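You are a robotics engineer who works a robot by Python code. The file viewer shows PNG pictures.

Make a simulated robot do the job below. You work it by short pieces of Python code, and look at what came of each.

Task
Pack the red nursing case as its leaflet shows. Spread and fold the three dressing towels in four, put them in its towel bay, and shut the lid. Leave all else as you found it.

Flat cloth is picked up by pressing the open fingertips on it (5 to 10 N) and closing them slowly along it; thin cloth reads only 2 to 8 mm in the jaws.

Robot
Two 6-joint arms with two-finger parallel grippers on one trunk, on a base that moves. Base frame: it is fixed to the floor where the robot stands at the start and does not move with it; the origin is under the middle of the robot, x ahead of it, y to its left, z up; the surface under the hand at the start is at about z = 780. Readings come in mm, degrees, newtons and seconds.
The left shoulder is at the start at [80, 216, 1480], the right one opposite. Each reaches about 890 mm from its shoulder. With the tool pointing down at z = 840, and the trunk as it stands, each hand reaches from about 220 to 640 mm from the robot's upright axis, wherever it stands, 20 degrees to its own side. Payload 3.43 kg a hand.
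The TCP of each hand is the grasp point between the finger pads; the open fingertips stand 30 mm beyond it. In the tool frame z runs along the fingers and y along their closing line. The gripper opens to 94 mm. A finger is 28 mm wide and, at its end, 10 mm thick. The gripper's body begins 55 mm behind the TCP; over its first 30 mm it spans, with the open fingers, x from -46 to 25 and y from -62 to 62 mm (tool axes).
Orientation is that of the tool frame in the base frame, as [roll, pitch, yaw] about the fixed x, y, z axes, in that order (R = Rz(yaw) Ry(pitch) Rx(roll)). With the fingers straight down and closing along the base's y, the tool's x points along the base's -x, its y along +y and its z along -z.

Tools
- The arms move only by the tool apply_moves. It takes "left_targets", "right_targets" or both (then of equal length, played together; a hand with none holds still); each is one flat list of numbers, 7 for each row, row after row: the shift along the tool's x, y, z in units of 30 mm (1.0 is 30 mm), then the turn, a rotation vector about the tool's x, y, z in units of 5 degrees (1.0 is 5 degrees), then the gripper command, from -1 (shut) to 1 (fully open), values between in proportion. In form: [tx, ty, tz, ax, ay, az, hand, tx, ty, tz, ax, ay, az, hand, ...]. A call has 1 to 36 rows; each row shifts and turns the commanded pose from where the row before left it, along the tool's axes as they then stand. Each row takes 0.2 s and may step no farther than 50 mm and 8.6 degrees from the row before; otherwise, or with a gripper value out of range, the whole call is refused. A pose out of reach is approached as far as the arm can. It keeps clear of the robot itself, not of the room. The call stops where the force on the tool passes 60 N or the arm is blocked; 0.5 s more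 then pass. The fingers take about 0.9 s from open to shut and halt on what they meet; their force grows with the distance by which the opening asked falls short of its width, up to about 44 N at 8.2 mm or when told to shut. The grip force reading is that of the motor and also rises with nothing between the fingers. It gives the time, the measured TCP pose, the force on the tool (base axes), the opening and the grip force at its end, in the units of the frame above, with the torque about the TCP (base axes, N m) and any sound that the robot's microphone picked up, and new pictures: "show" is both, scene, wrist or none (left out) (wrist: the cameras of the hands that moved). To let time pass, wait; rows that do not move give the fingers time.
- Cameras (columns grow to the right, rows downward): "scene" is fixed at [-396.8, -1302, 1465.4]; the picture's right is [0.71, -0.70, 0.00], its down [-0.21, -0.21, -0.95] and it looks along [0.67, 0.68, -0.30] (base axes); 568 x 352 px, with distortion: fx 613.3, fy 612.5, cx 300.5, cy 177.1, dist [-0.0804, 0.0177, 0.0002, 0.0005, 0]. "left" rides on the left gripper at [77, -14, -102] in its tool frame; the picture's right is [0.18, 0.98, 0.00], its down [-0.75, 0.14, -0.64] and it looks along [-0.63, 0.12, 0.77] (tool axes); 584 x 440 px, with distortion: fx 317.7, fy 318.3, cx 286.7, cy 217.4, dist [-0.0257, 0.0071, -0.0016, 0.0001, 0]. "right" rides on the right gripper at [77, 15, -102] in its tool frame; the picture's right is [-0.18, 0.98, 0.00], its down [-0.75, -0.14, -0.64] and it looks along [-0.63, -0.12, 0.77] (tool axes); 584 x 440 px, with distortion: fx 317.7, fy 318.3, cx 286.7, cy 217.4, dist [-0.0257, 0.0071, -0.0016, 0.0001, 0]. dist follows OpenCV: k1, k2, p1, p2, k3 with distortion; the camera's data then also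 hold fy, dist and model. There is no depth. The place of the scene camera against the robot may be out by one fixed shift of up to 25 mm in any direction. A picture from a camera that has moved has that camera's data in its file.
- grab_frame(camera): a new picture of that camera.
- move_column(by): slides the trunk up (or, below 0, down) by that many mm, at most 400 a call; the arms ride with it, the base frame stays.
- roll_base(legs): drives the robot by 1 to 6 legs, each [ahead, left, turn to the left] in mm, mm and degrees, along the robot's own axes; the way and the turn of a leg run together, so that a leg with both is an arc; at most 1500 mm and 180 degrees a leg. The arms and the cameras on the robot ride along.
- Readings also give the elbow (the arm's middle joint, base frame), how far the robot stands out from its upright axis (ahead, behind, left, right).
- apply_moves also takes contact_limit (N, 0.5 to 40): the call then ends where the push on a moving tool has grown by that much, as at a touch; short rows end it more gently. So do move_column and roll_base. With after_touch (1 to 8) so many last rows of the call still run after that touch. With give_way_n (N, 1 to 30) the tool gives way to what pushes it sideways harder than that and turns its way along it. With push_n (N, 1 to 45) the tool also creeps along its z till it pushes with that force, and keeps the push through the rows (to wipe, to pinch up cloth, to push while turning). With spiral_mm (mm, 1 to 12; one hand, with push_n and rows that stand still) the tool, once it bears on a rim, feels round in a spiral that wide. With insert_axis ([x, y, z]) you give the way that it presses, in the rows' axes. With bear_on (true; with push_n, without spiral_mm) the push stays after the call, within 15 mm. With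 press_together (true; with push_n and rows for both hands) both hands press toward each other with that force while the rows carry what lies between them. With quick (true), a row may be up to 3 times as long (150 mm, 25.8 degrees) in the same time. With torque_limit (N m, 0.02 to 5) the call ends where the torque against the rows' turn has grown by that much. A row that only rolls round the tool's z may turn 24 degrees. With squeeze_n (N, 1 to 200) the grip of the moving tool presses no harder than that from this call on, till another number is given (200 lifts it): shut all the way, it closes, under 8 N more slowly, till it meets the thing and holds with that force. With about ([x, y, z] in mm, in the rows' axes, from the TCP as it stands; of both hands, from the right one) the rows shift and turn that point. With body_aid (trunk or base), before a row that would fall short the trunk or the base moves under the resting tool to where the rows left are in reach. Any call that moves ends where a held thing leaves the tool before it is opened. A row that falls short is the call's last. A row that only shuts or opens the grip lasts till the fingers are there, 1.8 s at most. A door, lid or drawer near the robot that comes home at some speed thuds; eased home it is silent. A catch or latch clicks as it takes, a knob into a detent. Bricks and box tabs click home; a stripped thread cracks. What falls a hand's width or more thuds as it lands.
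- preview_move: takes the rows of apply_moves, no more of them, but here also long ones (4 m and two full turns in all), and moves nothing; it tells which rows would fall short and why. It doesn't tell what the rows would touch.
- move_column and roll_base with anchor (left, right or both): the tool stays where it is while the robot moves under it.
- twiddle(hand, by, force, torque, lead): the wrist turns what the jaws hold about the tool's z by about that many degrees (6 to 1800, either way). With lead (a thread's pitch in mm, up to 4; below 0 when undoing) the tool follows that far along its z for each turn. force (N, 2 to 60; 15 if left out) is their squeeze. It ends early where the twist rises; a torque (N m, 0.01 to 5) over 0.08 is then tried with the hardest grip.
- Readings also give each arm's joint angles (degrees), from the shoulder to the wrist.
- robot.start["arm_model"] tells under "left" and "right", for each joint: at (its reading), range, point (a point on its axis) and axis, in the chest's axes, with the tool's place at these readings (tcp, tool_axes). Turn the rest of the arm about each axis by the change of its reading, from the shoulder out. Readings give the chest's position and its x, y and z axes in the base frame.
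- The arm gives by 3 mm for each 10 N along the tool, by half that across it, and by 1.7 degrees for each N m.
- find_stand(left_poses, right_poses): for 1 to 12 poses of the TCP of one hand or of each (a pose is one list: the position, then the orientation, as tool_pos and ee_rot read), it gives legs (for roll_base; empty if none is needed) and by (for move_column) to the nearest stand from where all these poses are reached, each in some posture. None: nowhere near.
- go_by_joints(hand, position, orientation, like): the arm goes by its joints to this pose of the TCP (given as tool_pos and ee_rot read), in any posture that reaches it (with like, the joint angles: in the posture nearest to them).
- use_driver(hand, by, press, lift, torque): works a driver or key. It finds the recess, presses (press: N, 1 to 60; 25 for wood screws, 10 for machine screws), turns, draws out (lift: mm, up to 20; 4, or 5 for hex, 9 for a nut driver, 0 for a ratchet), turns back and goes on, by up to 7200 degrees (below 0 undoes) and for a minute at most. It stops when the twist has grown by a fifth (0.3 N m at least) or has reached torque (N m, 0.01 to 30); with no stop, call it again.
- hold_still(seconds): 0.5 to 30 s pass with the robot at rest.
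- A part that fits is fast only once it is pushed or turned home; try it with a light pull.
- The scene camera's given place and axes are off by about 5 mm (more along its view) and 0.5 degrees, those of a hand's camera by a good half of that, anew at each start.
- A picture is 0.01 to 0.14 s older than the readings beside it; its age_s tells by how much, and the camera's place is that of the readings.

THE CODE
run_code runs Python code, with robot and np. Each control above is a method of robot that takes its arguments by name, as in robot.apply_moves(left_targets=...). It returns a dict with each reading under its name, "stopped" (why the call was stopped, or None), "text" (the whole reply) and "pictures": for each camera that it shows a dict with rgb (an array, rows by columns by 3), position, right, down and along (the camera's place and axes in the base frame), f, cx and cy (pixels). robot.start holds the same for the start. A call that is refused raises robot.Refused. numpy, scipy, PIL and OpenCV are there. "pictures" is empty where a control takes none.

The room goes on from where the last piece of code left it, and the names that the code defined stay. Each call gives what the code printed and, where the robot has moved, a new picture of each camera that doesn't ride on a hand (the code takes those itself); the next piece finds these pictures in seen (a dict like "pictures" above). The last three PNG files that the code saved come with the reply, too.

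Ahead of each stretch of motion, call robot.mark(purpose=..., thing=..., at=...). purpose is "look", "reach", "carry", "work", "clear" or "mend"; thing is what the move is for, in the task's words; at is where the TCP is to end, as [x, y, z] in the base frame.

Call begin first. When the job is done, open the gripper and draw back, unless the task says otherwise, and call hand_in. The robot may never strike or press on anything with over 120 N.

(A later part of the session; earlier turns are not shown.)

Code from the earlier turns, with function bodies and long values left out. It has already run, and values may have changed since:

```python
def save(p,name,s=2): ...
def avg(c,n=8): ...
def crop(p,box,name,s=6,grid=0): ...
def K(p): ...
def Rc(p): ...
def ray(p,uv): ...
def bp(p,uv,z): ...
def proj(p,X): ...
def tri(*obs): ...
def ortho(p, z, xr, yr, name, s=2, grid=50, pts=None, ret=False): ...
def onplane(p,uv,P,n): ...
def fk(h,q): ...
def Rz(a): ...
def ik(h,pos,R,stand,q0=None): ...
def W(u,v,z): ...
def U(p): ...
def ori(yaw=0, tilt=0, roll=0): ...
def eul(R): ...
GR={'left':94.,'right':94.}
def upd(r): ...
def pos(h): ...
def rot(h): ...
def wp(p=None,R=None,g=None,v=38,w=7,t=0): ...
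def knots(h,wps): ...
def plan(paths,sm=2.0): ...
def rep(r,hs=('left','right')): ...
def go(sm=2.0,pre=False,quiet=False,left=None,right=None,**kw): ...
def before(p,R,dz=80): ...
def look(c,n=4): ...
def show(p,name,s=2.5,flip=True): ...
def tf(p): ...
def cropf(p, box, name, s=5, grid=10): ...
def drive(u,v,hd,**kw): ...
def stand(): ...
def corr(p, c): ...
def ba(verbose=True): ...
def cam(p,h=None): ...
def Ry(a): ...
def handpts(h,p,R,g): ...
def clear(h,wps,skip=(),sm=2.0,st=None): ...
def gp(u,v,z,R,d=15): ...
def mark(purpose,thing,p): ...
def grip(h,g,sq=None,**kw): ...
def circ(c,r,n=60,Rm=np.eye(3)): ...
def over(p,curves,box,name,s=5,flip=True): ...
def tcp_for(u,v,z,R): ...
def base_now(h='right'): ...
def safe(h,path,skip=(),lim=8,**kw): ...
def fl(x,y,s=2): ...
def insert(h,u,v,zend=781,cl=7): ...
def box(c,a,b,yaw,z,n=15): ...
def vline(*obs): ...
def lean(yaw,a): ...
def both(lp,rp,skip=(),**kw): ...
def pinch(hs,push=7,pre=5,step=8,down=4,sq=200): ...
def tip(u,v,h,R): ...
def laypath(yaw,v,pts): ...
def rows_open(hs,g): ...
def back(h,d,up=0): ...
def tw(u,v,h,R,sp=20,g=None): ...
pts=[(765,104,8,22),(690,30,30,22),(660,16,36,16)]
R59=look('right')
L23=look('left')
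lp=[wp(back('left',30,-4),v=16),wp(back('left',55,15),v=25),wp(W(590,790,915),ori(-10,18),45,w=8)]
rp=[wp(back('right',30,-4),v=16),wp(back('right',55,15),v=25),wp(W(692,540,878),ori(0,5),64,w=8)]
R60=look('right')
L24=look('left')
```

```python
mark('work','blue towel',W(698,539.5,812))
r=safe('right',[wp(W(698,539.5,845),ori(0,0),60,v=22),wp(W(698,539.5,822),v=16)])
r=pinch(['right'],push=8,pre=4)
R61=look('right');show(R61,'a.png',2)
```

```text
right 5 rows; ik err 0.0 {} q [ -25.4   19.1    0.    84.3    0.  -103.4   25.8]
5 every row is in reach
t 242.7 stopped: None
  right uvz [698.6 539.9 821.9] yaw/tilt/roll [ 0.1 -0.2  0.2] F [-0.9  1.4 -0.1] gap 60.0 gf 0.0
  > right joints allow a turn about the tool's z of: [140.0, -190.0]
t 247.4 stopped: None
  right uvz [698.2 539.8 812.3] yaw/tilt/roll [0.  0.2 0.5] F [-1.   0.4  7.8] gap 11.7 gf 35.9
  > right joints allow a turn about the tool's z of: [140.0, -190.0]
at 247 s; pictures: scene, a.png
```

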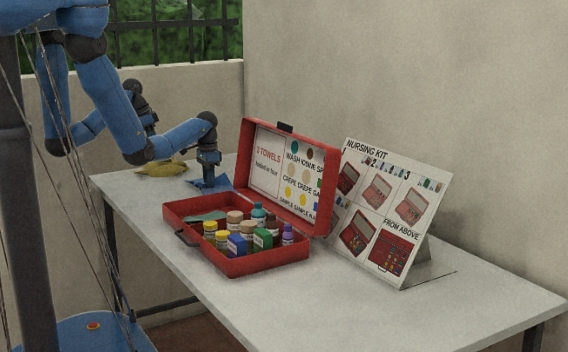

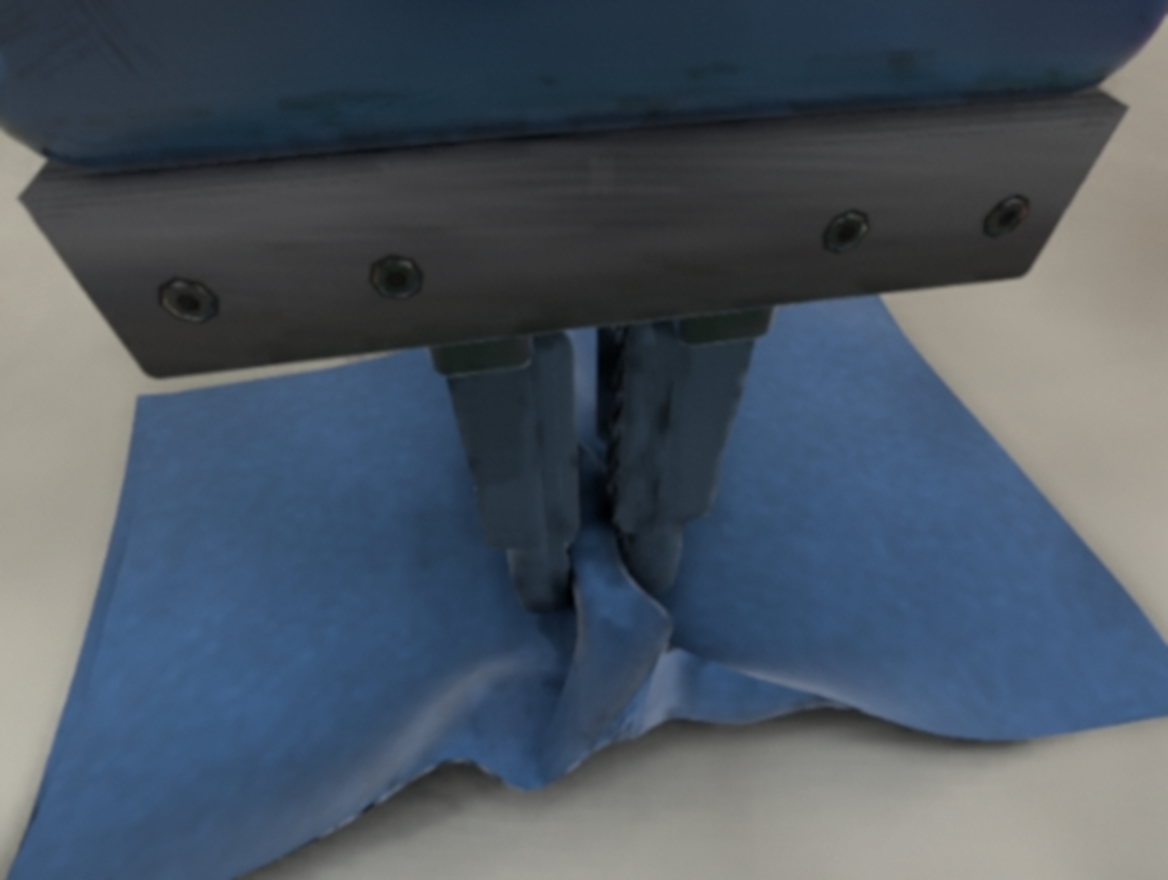

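```python
mark('carry','blue towel',tip(568,178,32,ori(0,0,12)))
r=safe('right',[wp(W(698,540,845),v=18)])
r=upd(robot.move_column(by=135));rep(r)
R62=look('right');show(R62,'a.png',1.5);L25=look('left');show(L25,'b.png',2)
S3=look('scene',8);crop(S3,(130,100,290,230),'c.png',6)
```

```text
right 4 rows; ik err 0.0 {} q [ -25.2   19.5    0.    87.9    0.4 -107.    25.8]
4 every row is in reach
t 248.5 stopped: None
  right uvz [698.1 540.4 841. ] yaw/tilt/roll [ 0.  -0.   0.5] F [ 0.5  0.  -0.5] gap 11.7 gf 35.5
  > right joints allow a turn about the tool's z of: [140.0, -190.0]
t 250.7 stopped: None
  left uvz [ 589.8  789.9 1049.5] yaw/tilt/roll [-10.   18.2   0.2] F [-0.2  1.6 -0.6] gap 46.1 gf 0.0
  right uvz [697.9 540.8 975.7] yaw/tilt/roll [ 0.1 -0.2  0.1] F [0.5 1.5 1.3] gap 11.7 gf 35.8
at 252 s; pictures: scene, a.png, b.png, c.png
```

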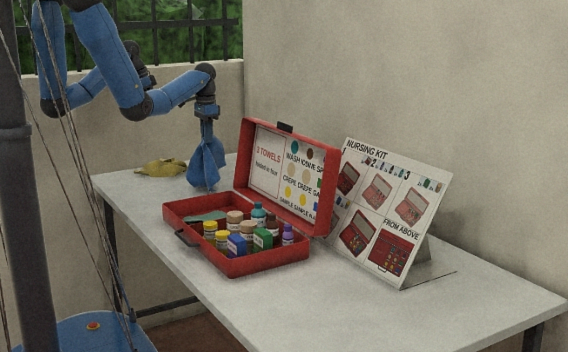

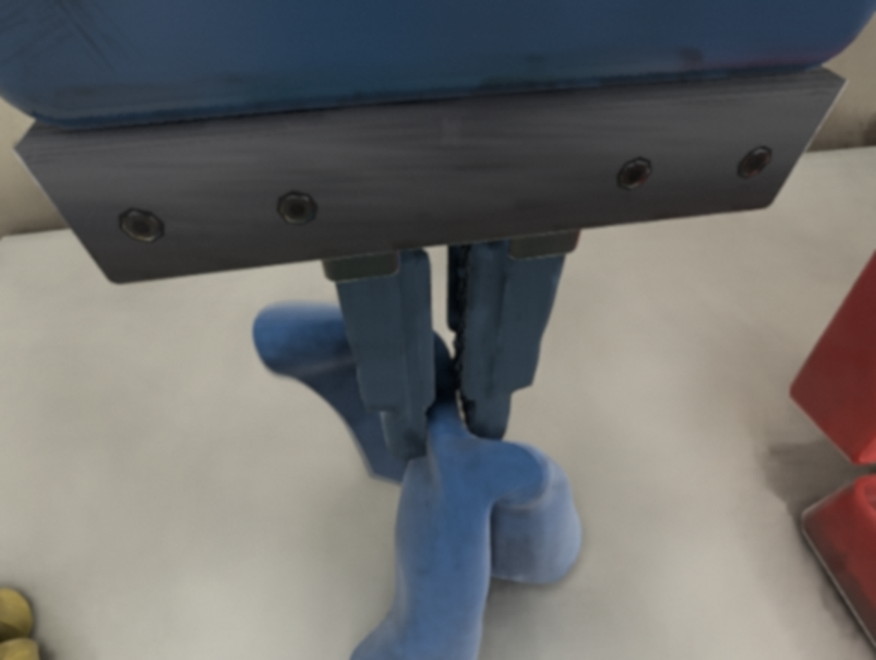

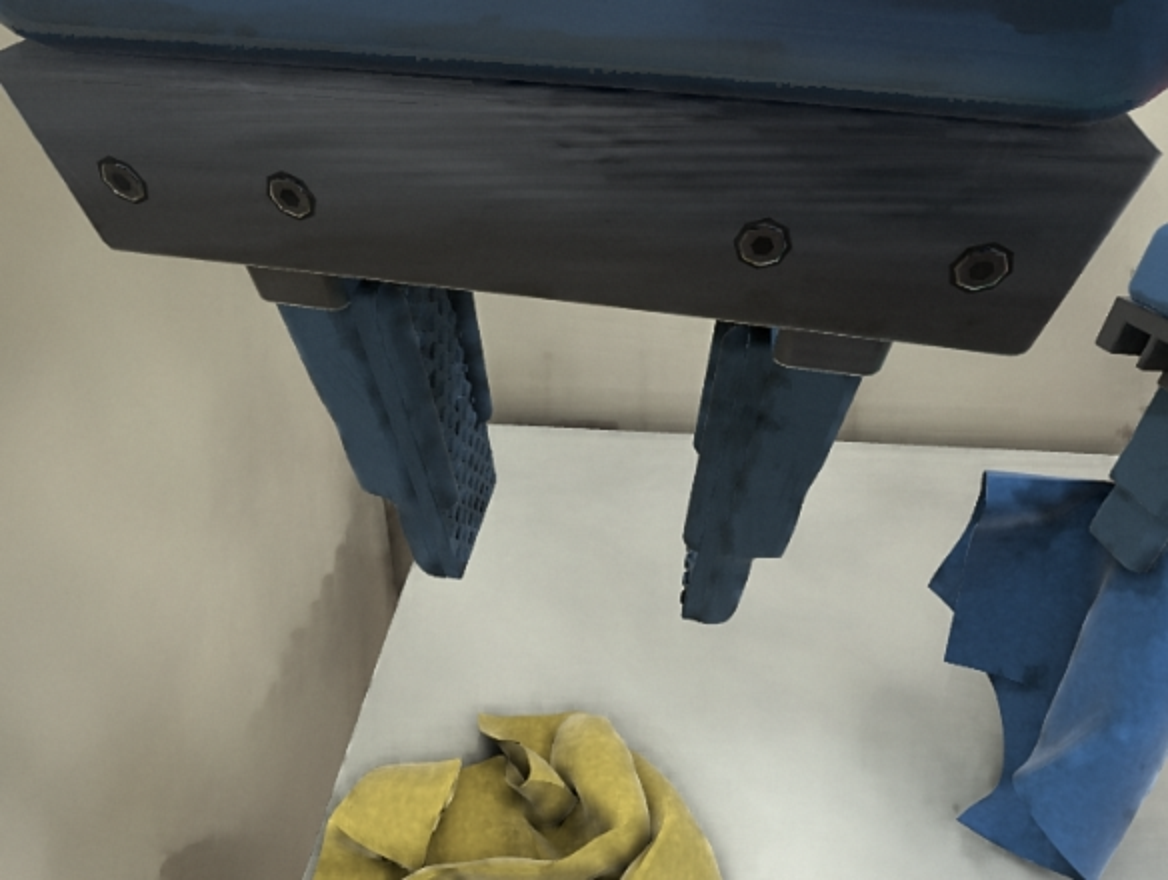

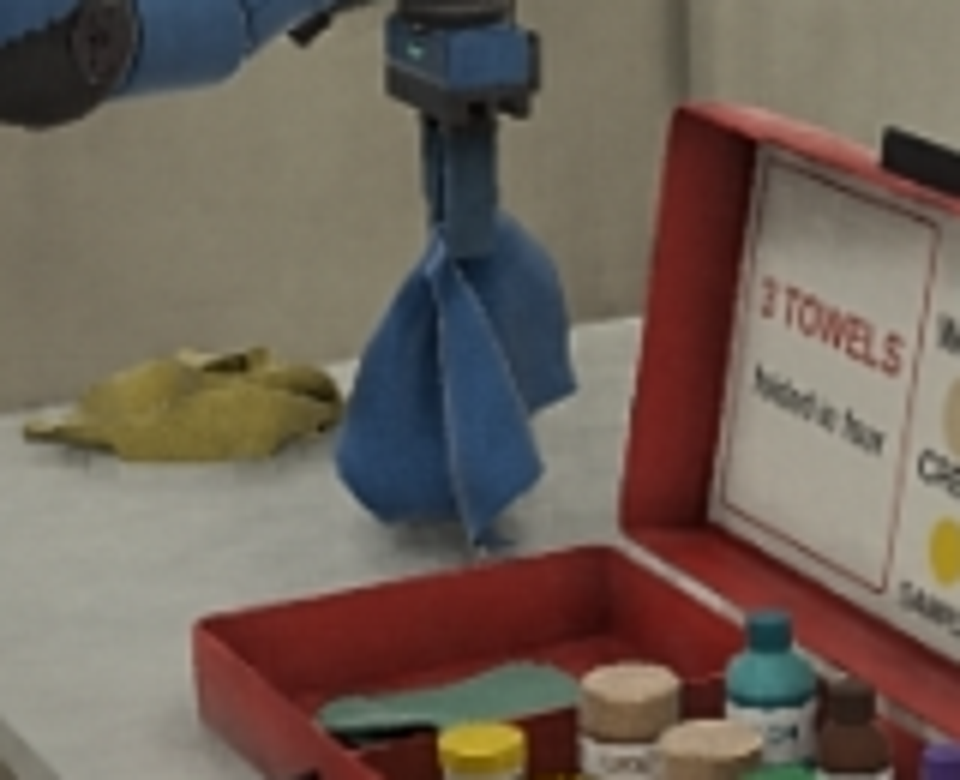

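```python
mark('mend','blue towel',tip(790,520,30,ori(0,15)))
path=[tw(640,525,205,ori(0,14),28),tw(570,515,205,ori(0,17),28),tw(600,515,160,ori(0,17),22),tw(720,515,60,ori(0,17),22),tw(795,515,28,ori(0,17),20)]
r=safe('right',path)
R63=look('right');show(R63,'a.png',1.5);L26=look('left');show(L26,'b.png',2)
S3=look('scene',8);crop(S3,(110,120,270,230),'c.png',6)
```

```text
right 22 rows; ik err 0.0 {} q [-21.3  24.8   0.   52.4  -7.1 -61.6  24.2]
22 every row is in reach
t 256.3 stopped: None
  right uvz [787.2 515.2 838.8] yaw/tilt/roll [ 0.1 17.2 -0.1] F [ 0.2 -0.7 -0.7] gap 11.7 gf 35.4
  > right joints allow a turn about the tool's z of: [140.0, -190.0]
at 256 s; pictures: scene, a.png, b.png, c.png
```

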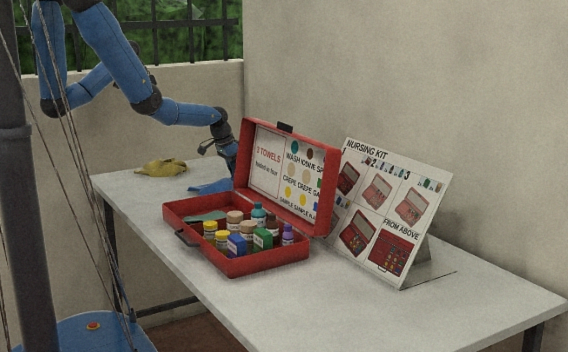

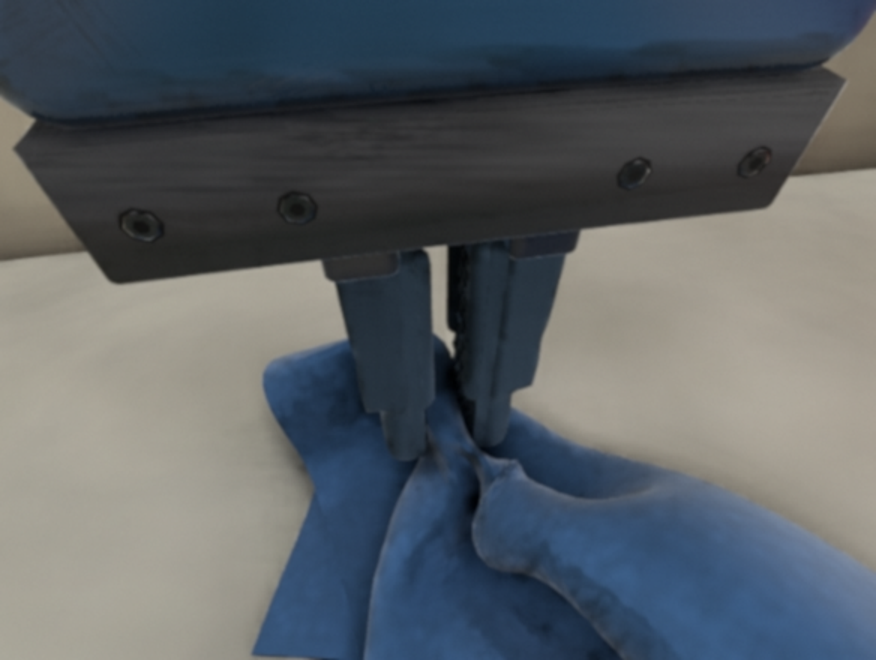

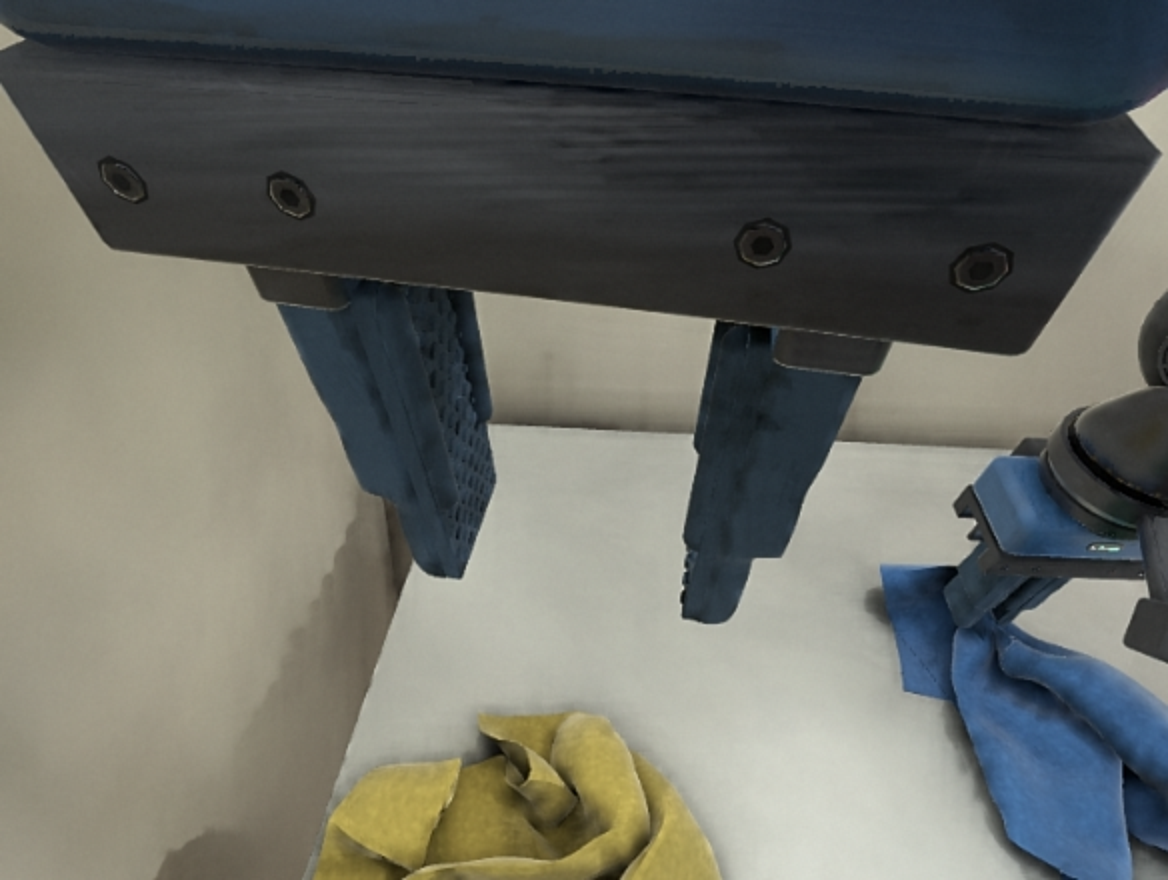

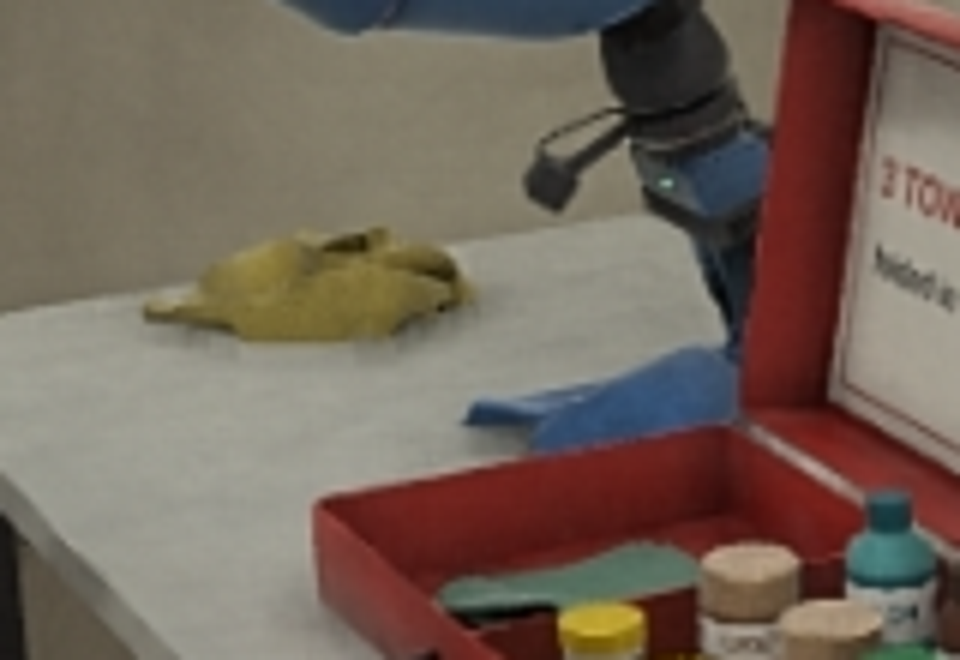

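```python
r=rows_open(['right'],34)
rp=[wp(back('right',60),v=25),wp(W(610,470,960),ori(0,8),40)]
lp=[wp(W(620,690,965),ori(-55,10),40)]
r=both(lp,rp)
R64=look('right');L27=look('left')
ortho(cam(R64),790,(520,900),(340,680),'a.png',3,25);ortho(cam(L27),790,(520,900),(340,680),'b.png',3,25)
```

```text
t 257.1 stopped: None
  right uvz [786.6 514.4 838.5] yaw/tilt/roll [ 0.1 17.2 -0.1] F [ 1.  -0.3 -0.4] gap 33.7 gf 0.1
  > right joints allow a turn about the tool's z of: [140.0, -190.0]
left 9 rows; ik err 0.0 {} q [  -8.5   -2.4    0.   112.9    7.5 -103.5  -44.7]
right 10 rows; ik err 0.0 {} q [ -23.3   -1.9    0.   111.7   -3.3 -102.4   22.8]
10 every row is in reach
t 259.8 stopped: None
  left uvz [620.1 689.5 965.8] yaw/tilt/roll [-55.   10.2  -0.3] F [-0.4  1.8 -0.6] gap 40.1 gf 0.0
  right uvz [609.9 470.7 960.2] yaw/tilt/roll [-0.1  7.9  0. ] F [1.1 0.9 0.2] gap 40.6 gf 0.1
  > left joints allow a turn about the tool's z of: [120.0, -210.0]
  > right joints allow a turn about the tool's z of: [140.0, -190.0]
at 260 s; pictures: scene, a.png, b.png
```

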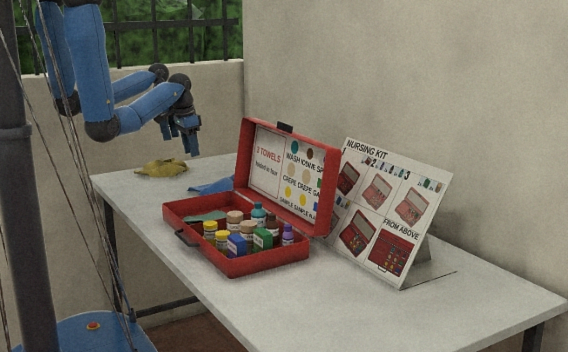

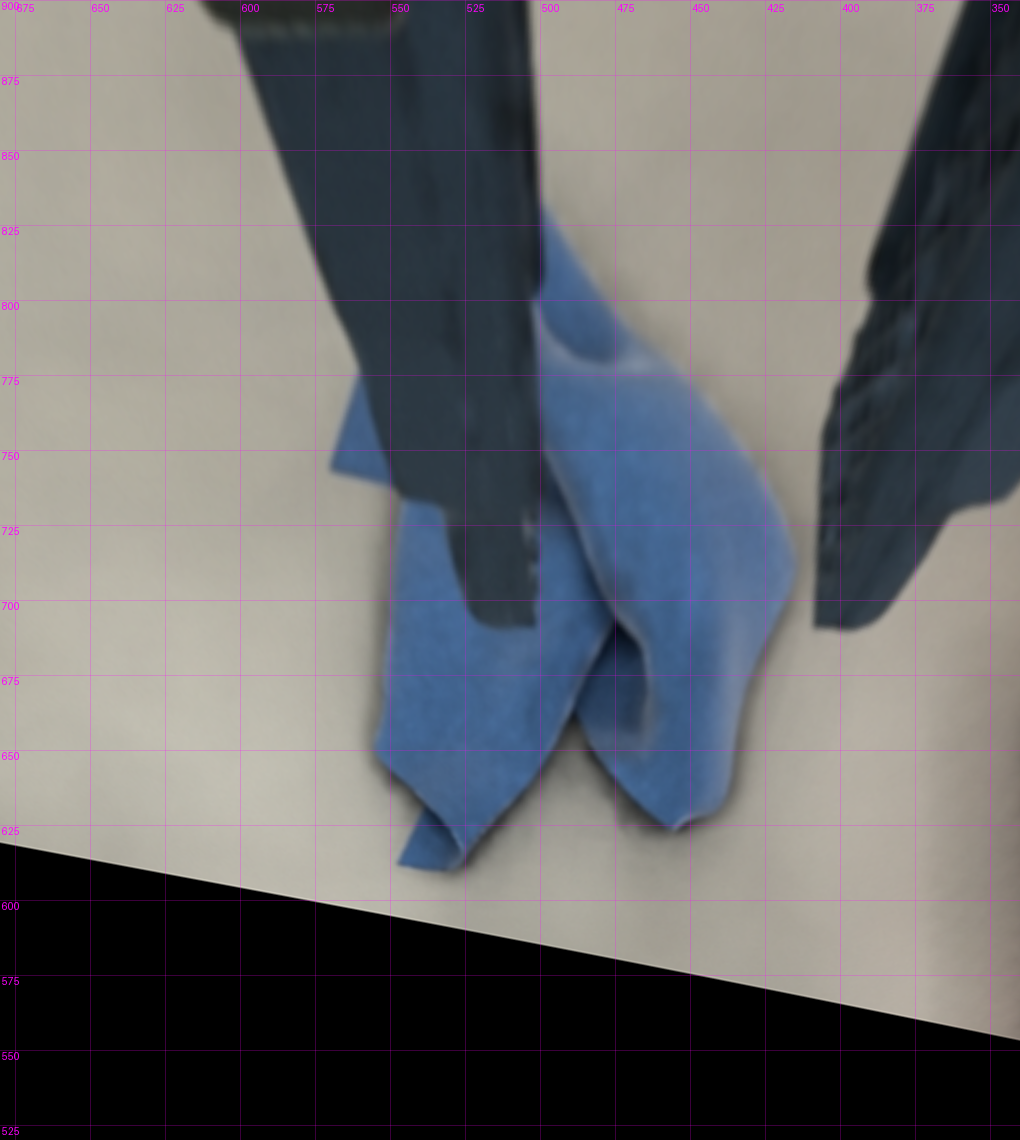

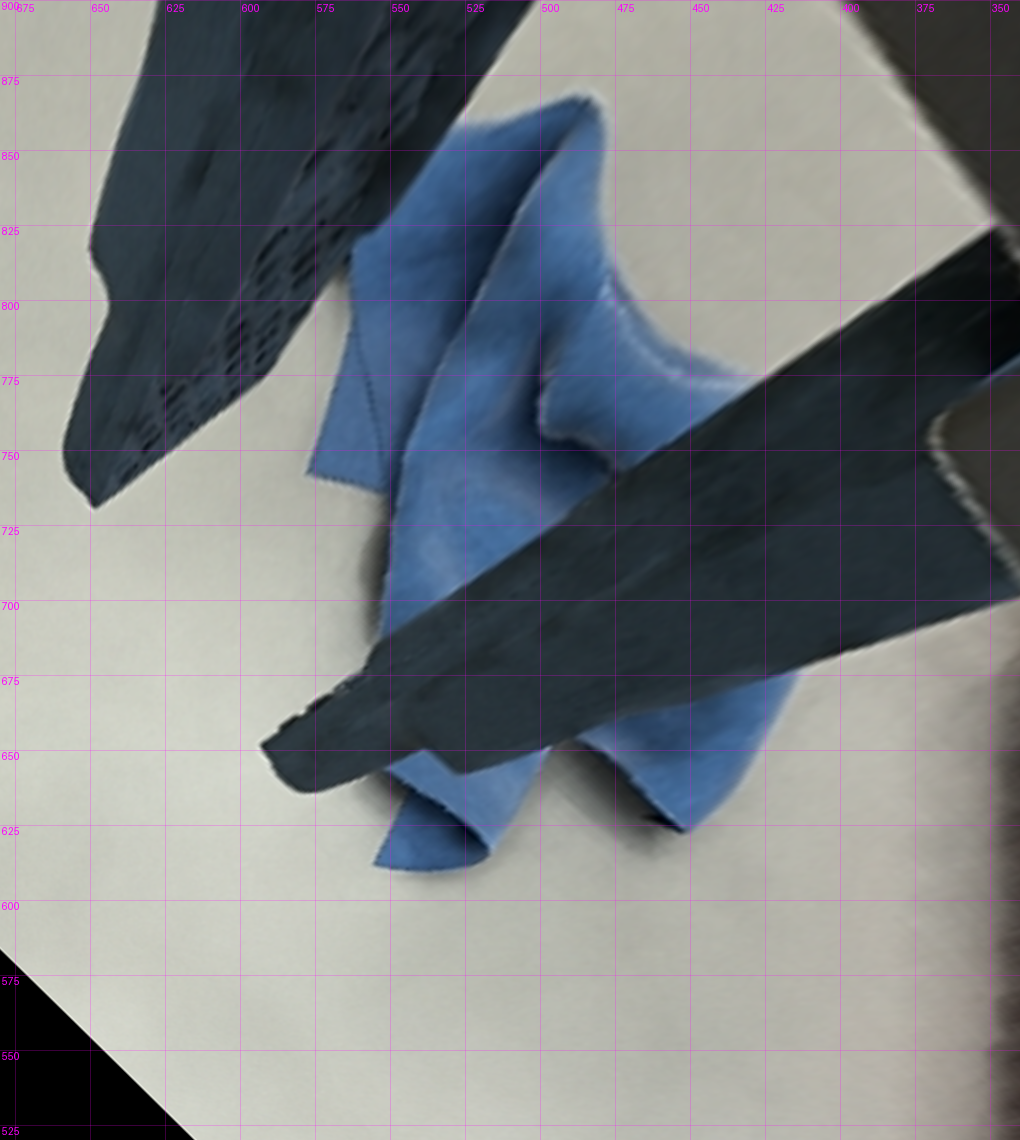

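```python
cropf(R64,(200,10,420,200),'a.png',6,20);cropf(L27,(120,20,380,260),'b.png',5,20);cropf(L26,(0,0,170,180),'c.png',6,20)
```

```text
at 260 s; pictures: a.png, b.png, c.png
```

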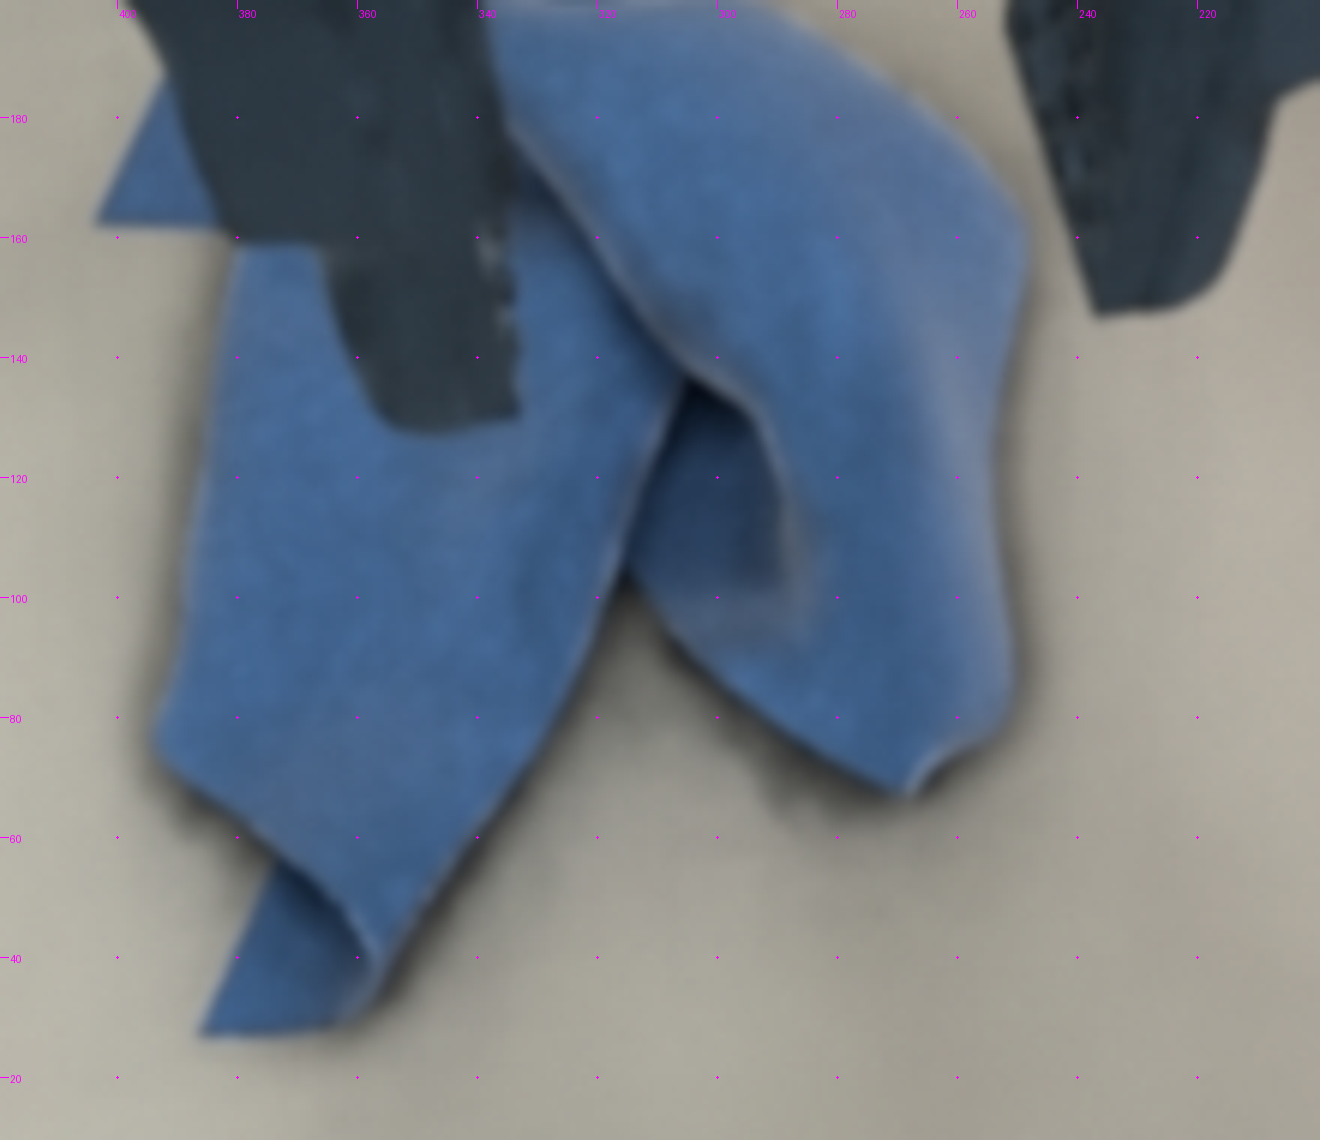

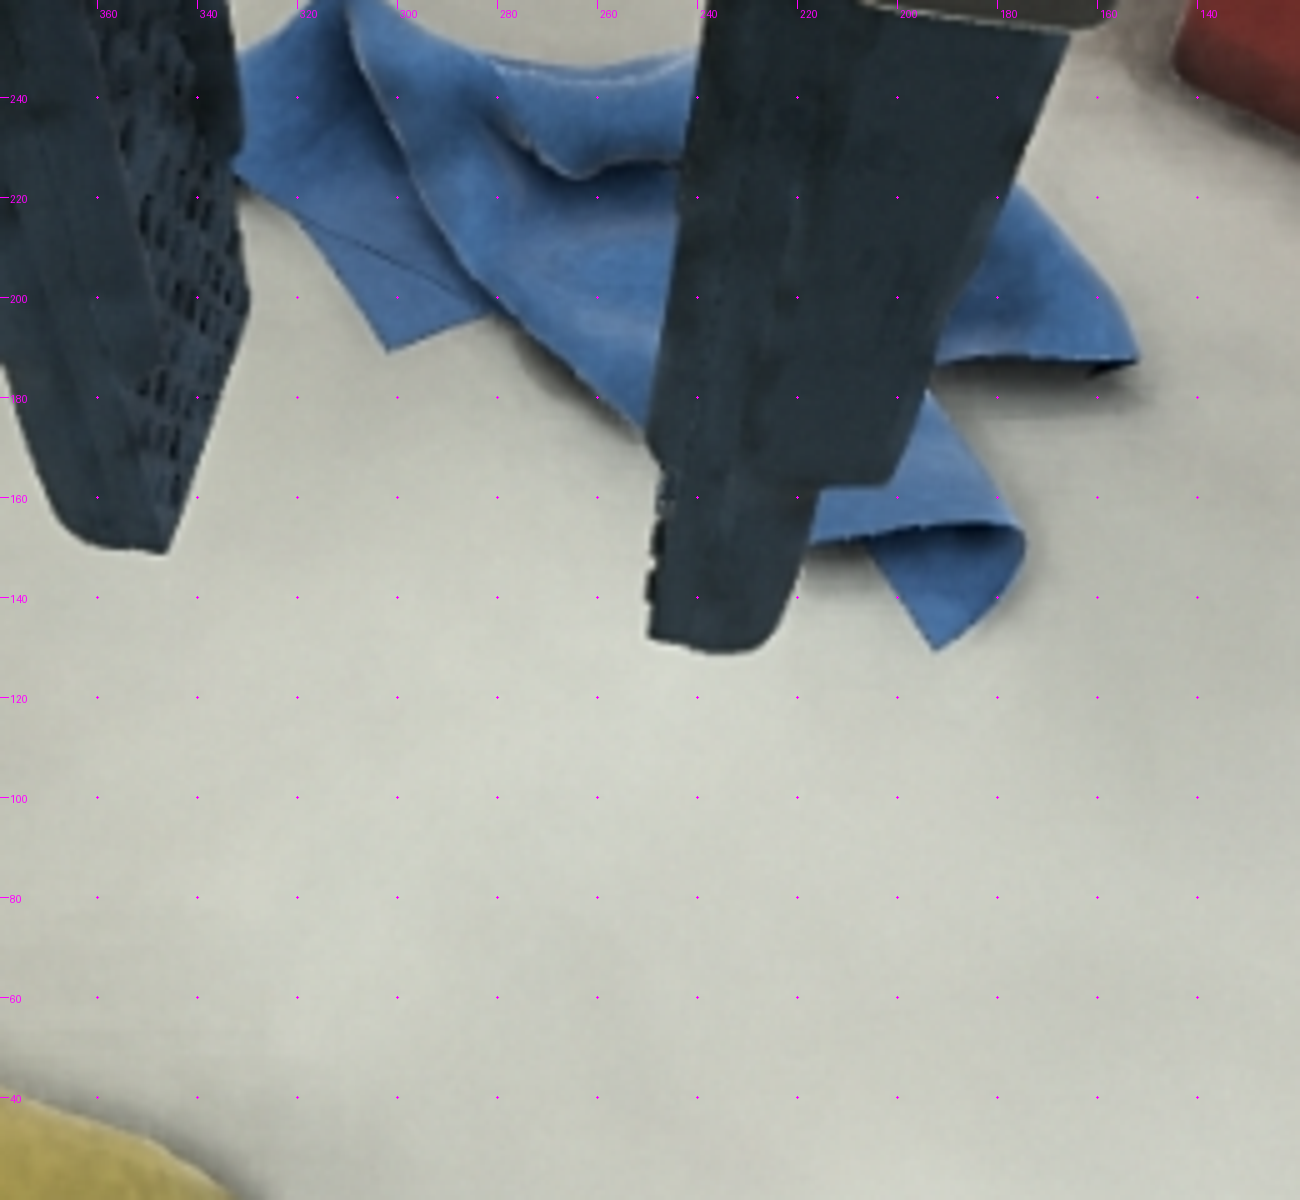

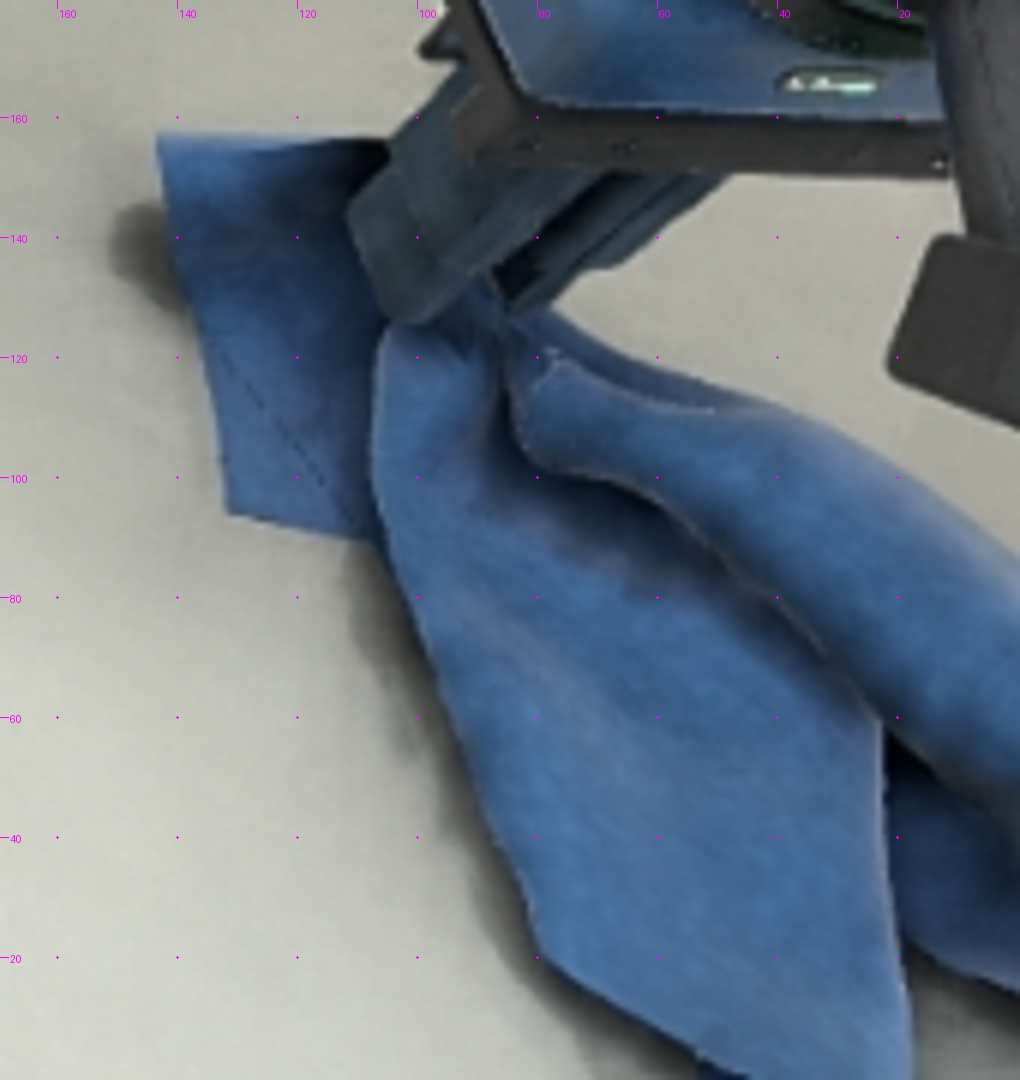

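```python
print(tri((cam(R64),(386.5,26.7)),(cam(L27),(192.5,129.5))),tri((cam(R64),(268,67)),(cam(L27),(152,187))),tri((cam(R64),(403.5,162)),(cam(L27),(302,189))))
mark('mend','blue towel',W(621,539,812))
Ra=ori(-60,0)
lp=[wp(W(620,560,880),Ra,34,v=32),wp(W(621,540,850),v=22),wp(W(621,540,822),v=16)]
rp=[wp(W(610,380,940),ori(10,6),40),wp(t=1),wp(t=1)]
r=both(lp,rp)
L28=look('left');show(L28,'a.png',1.5)
r=pinch(['left'],pre=4)
L29=look('left');show(L29,'b.png',1.5)
```

```text
(array([614. , 549.6, 782.8]), [0.3644340192439582, 0.3644340192437532]) (array([621.8, 455.9, 793. ]), [0.3837957569200422, 0.3837957569201469]) (array([748.6, 572.5, 782.5]), [0.7475155198663762, 0.7475155198662972])
left 11 rows; ik err 0.0 {} q [-33.2  11.3   0.   71.1   0.  -82.4 -27.2]
right 7 rows; ik err 0.0 {} q [  -7.1   -5.4    0.   111.8    0.3 -100.4   -2.4]
11 every row is in reach
t 262.3 stopped: None
  left uvz [621.  539.9 821.6] yaw/tilt/roll [-59.7  -0.2  -0.1] F [-1.1  1.4 -1.5] gap 34.2 gf 0.0
  right uvz [610.3 380.2 939.5] yaw/tilt/roll [ 9.9  6.1 -0. ] F [-1.4  0.9  0.6] gap 40.6 gf 0.1
  > left joints allow a turn about the tool's z of: [140.0, -200.0]
  > right joints allow a turn about the tool's z of: [170.0, -170.0]
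t 270.3 stopped: None
  left uvz [621.9 539.4 811.5] yaw/tilt/roll [-60.    0.4   0.4] F [1.1 0.7 5.4] gap 7.8 gf 5.2
  > left joints allow a turn about the tool's z of: [140.0, -200.0]
at 270 s; pictures: scene, a.png, b.png
```

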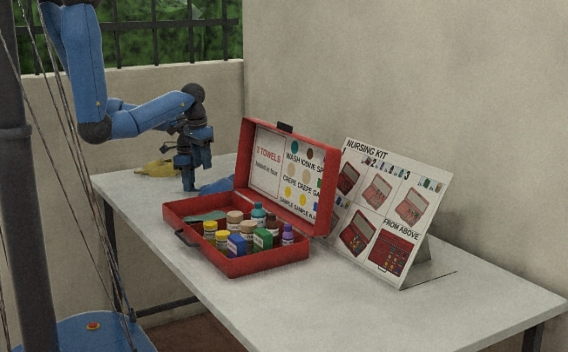

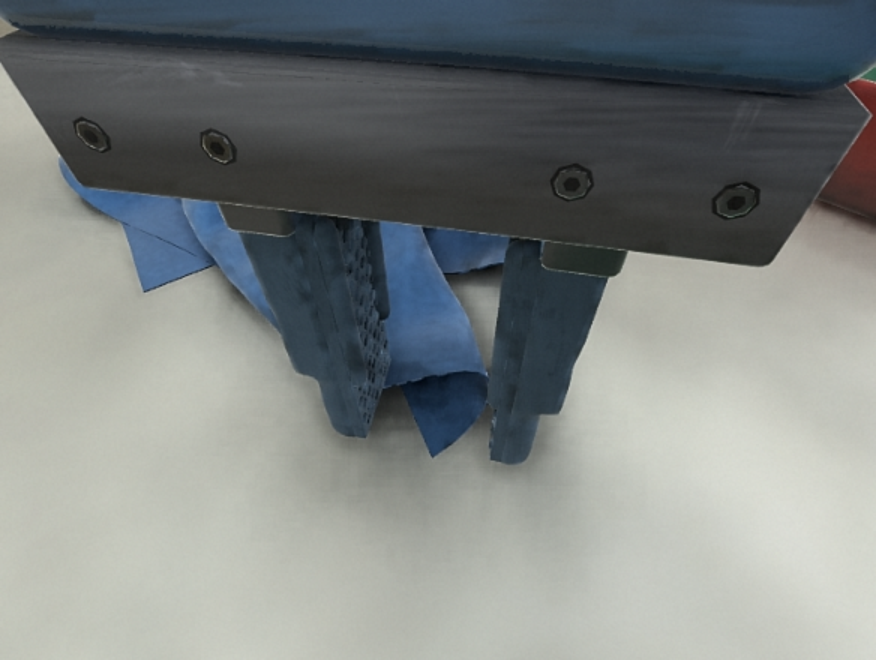

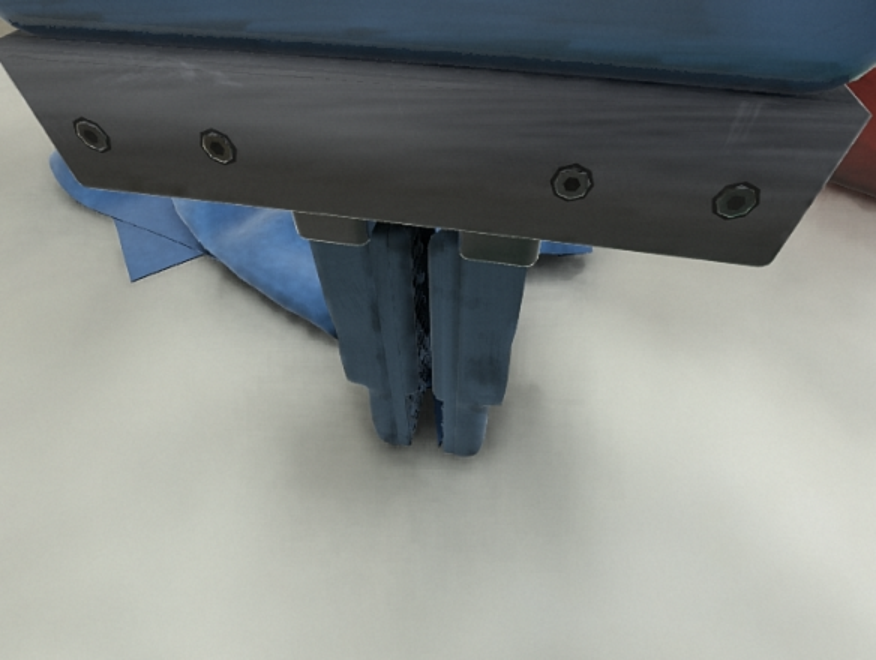

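```python
print(GR)
pl=look('left',6); show(pl,'l.png',2)
pr=look('right',6); show(pr,'r.png',2)
crop(look('scene',8),(110,100,290,240),'c.png',6)
```

```text
{'left': 0.0, 'right': np.float64(40.0)}
at 270 s; pictures: l.png, r.png, c.png
```

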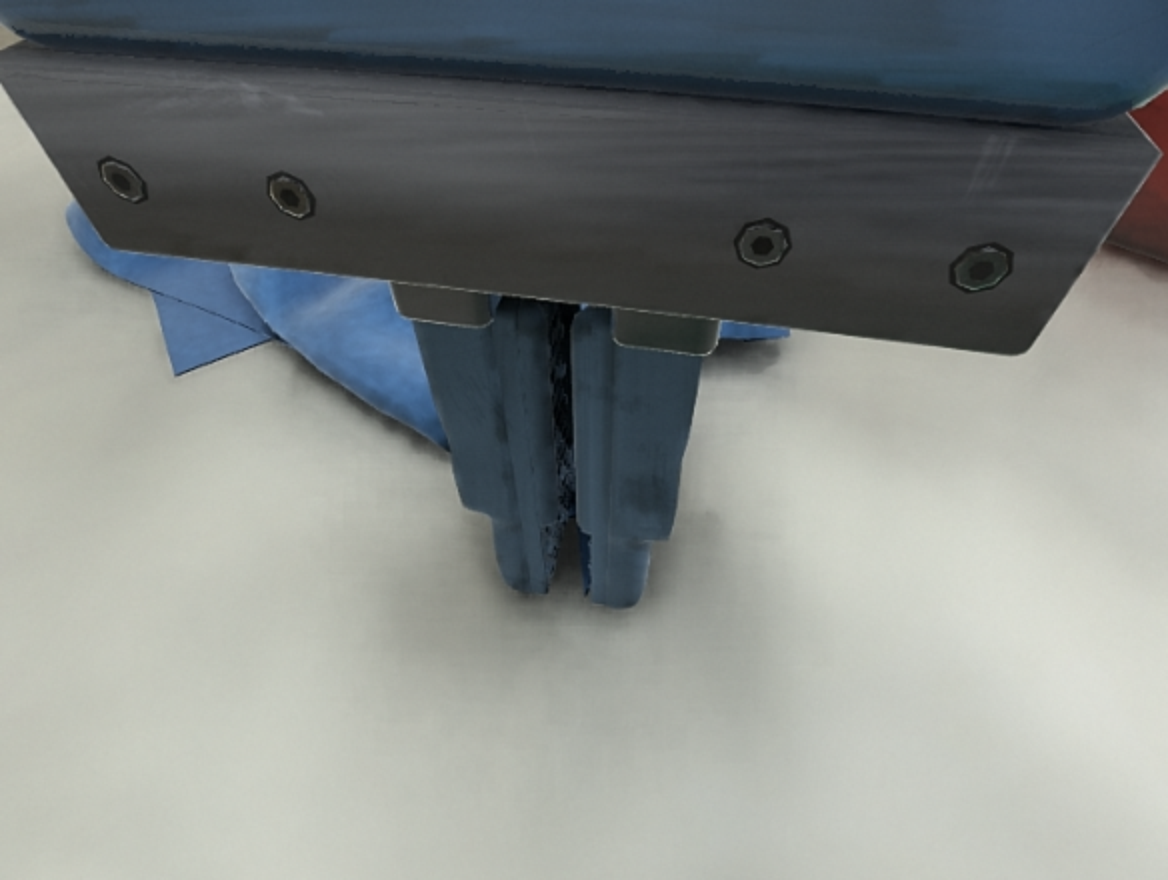

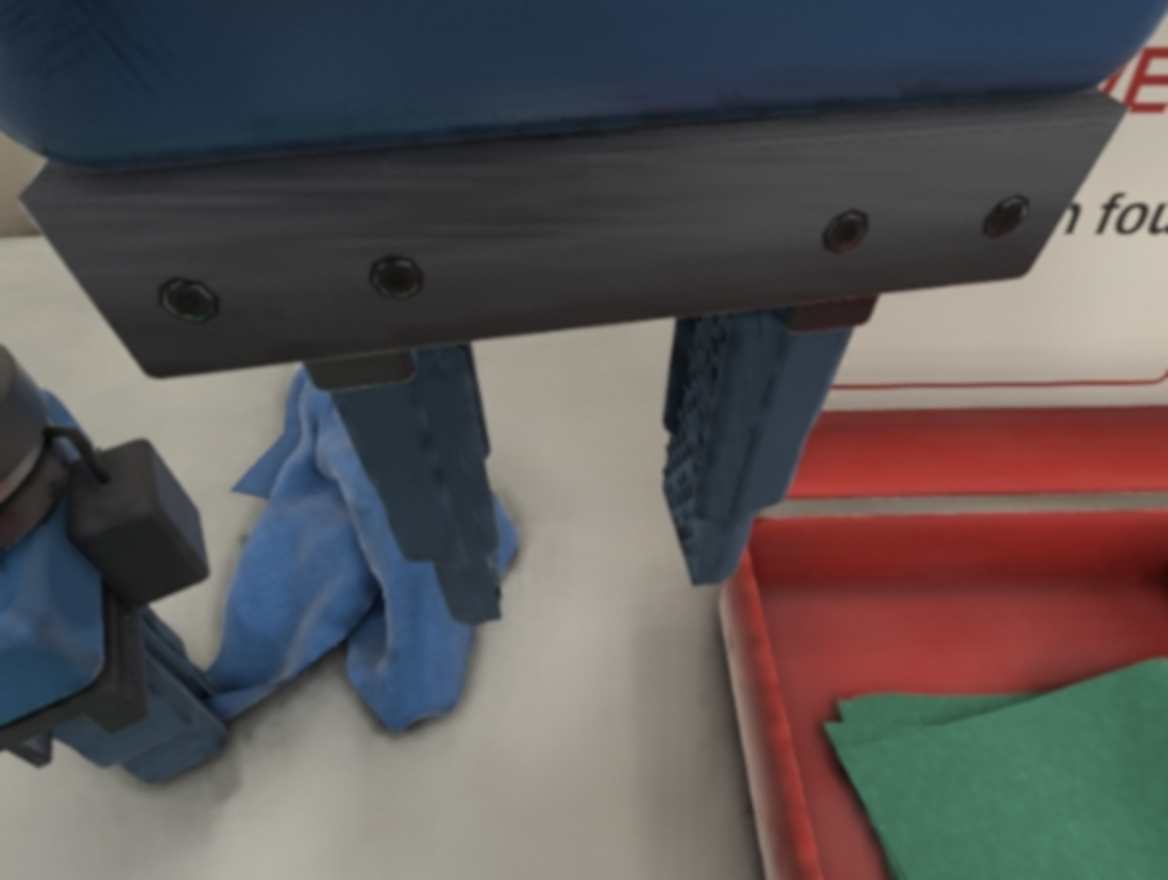

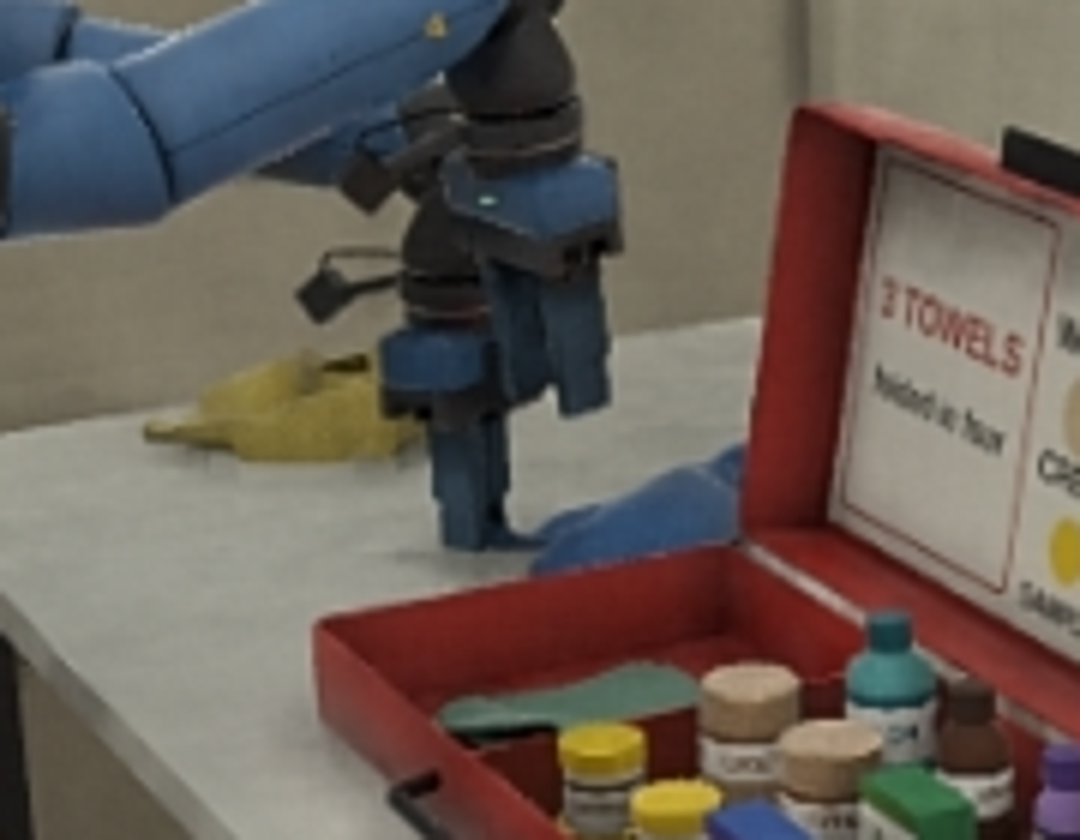

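```python
p1=W(612,560,828);p2=W(590,640,838)
mark('mend','blue towel',p2)
r=safe('left',[wp(W(620,541,822),g=0,v=8),wp(p1,v=16),wp(p2,ori(-60),v=24)])
pl=look('left',6); show(pl,'l.png',2)
pr=look('right',6); show(pr,'r.png',2)
crop(look('scene',8),(110,100,290,240),'c.png',6)
```

```text
left 9 rows; ik err 0.0 {} q [-21.9  -1.6   0.   89.6   0.  -88.1 -38.5]
9 every row is in reach
t 272.6 stopped: None
  left uvz [588.9 640.7 835.1] yaw/tilt/roll [-60.   -0.5  -0.3] F [ 1.2  2.1 -1. ] gap 2.0 gf 32.1
  > left joints allow a turn about the tool's z of: [130.0, -210.0]
at 273 s; pictures: scene, l.png, r.png, c.png
```

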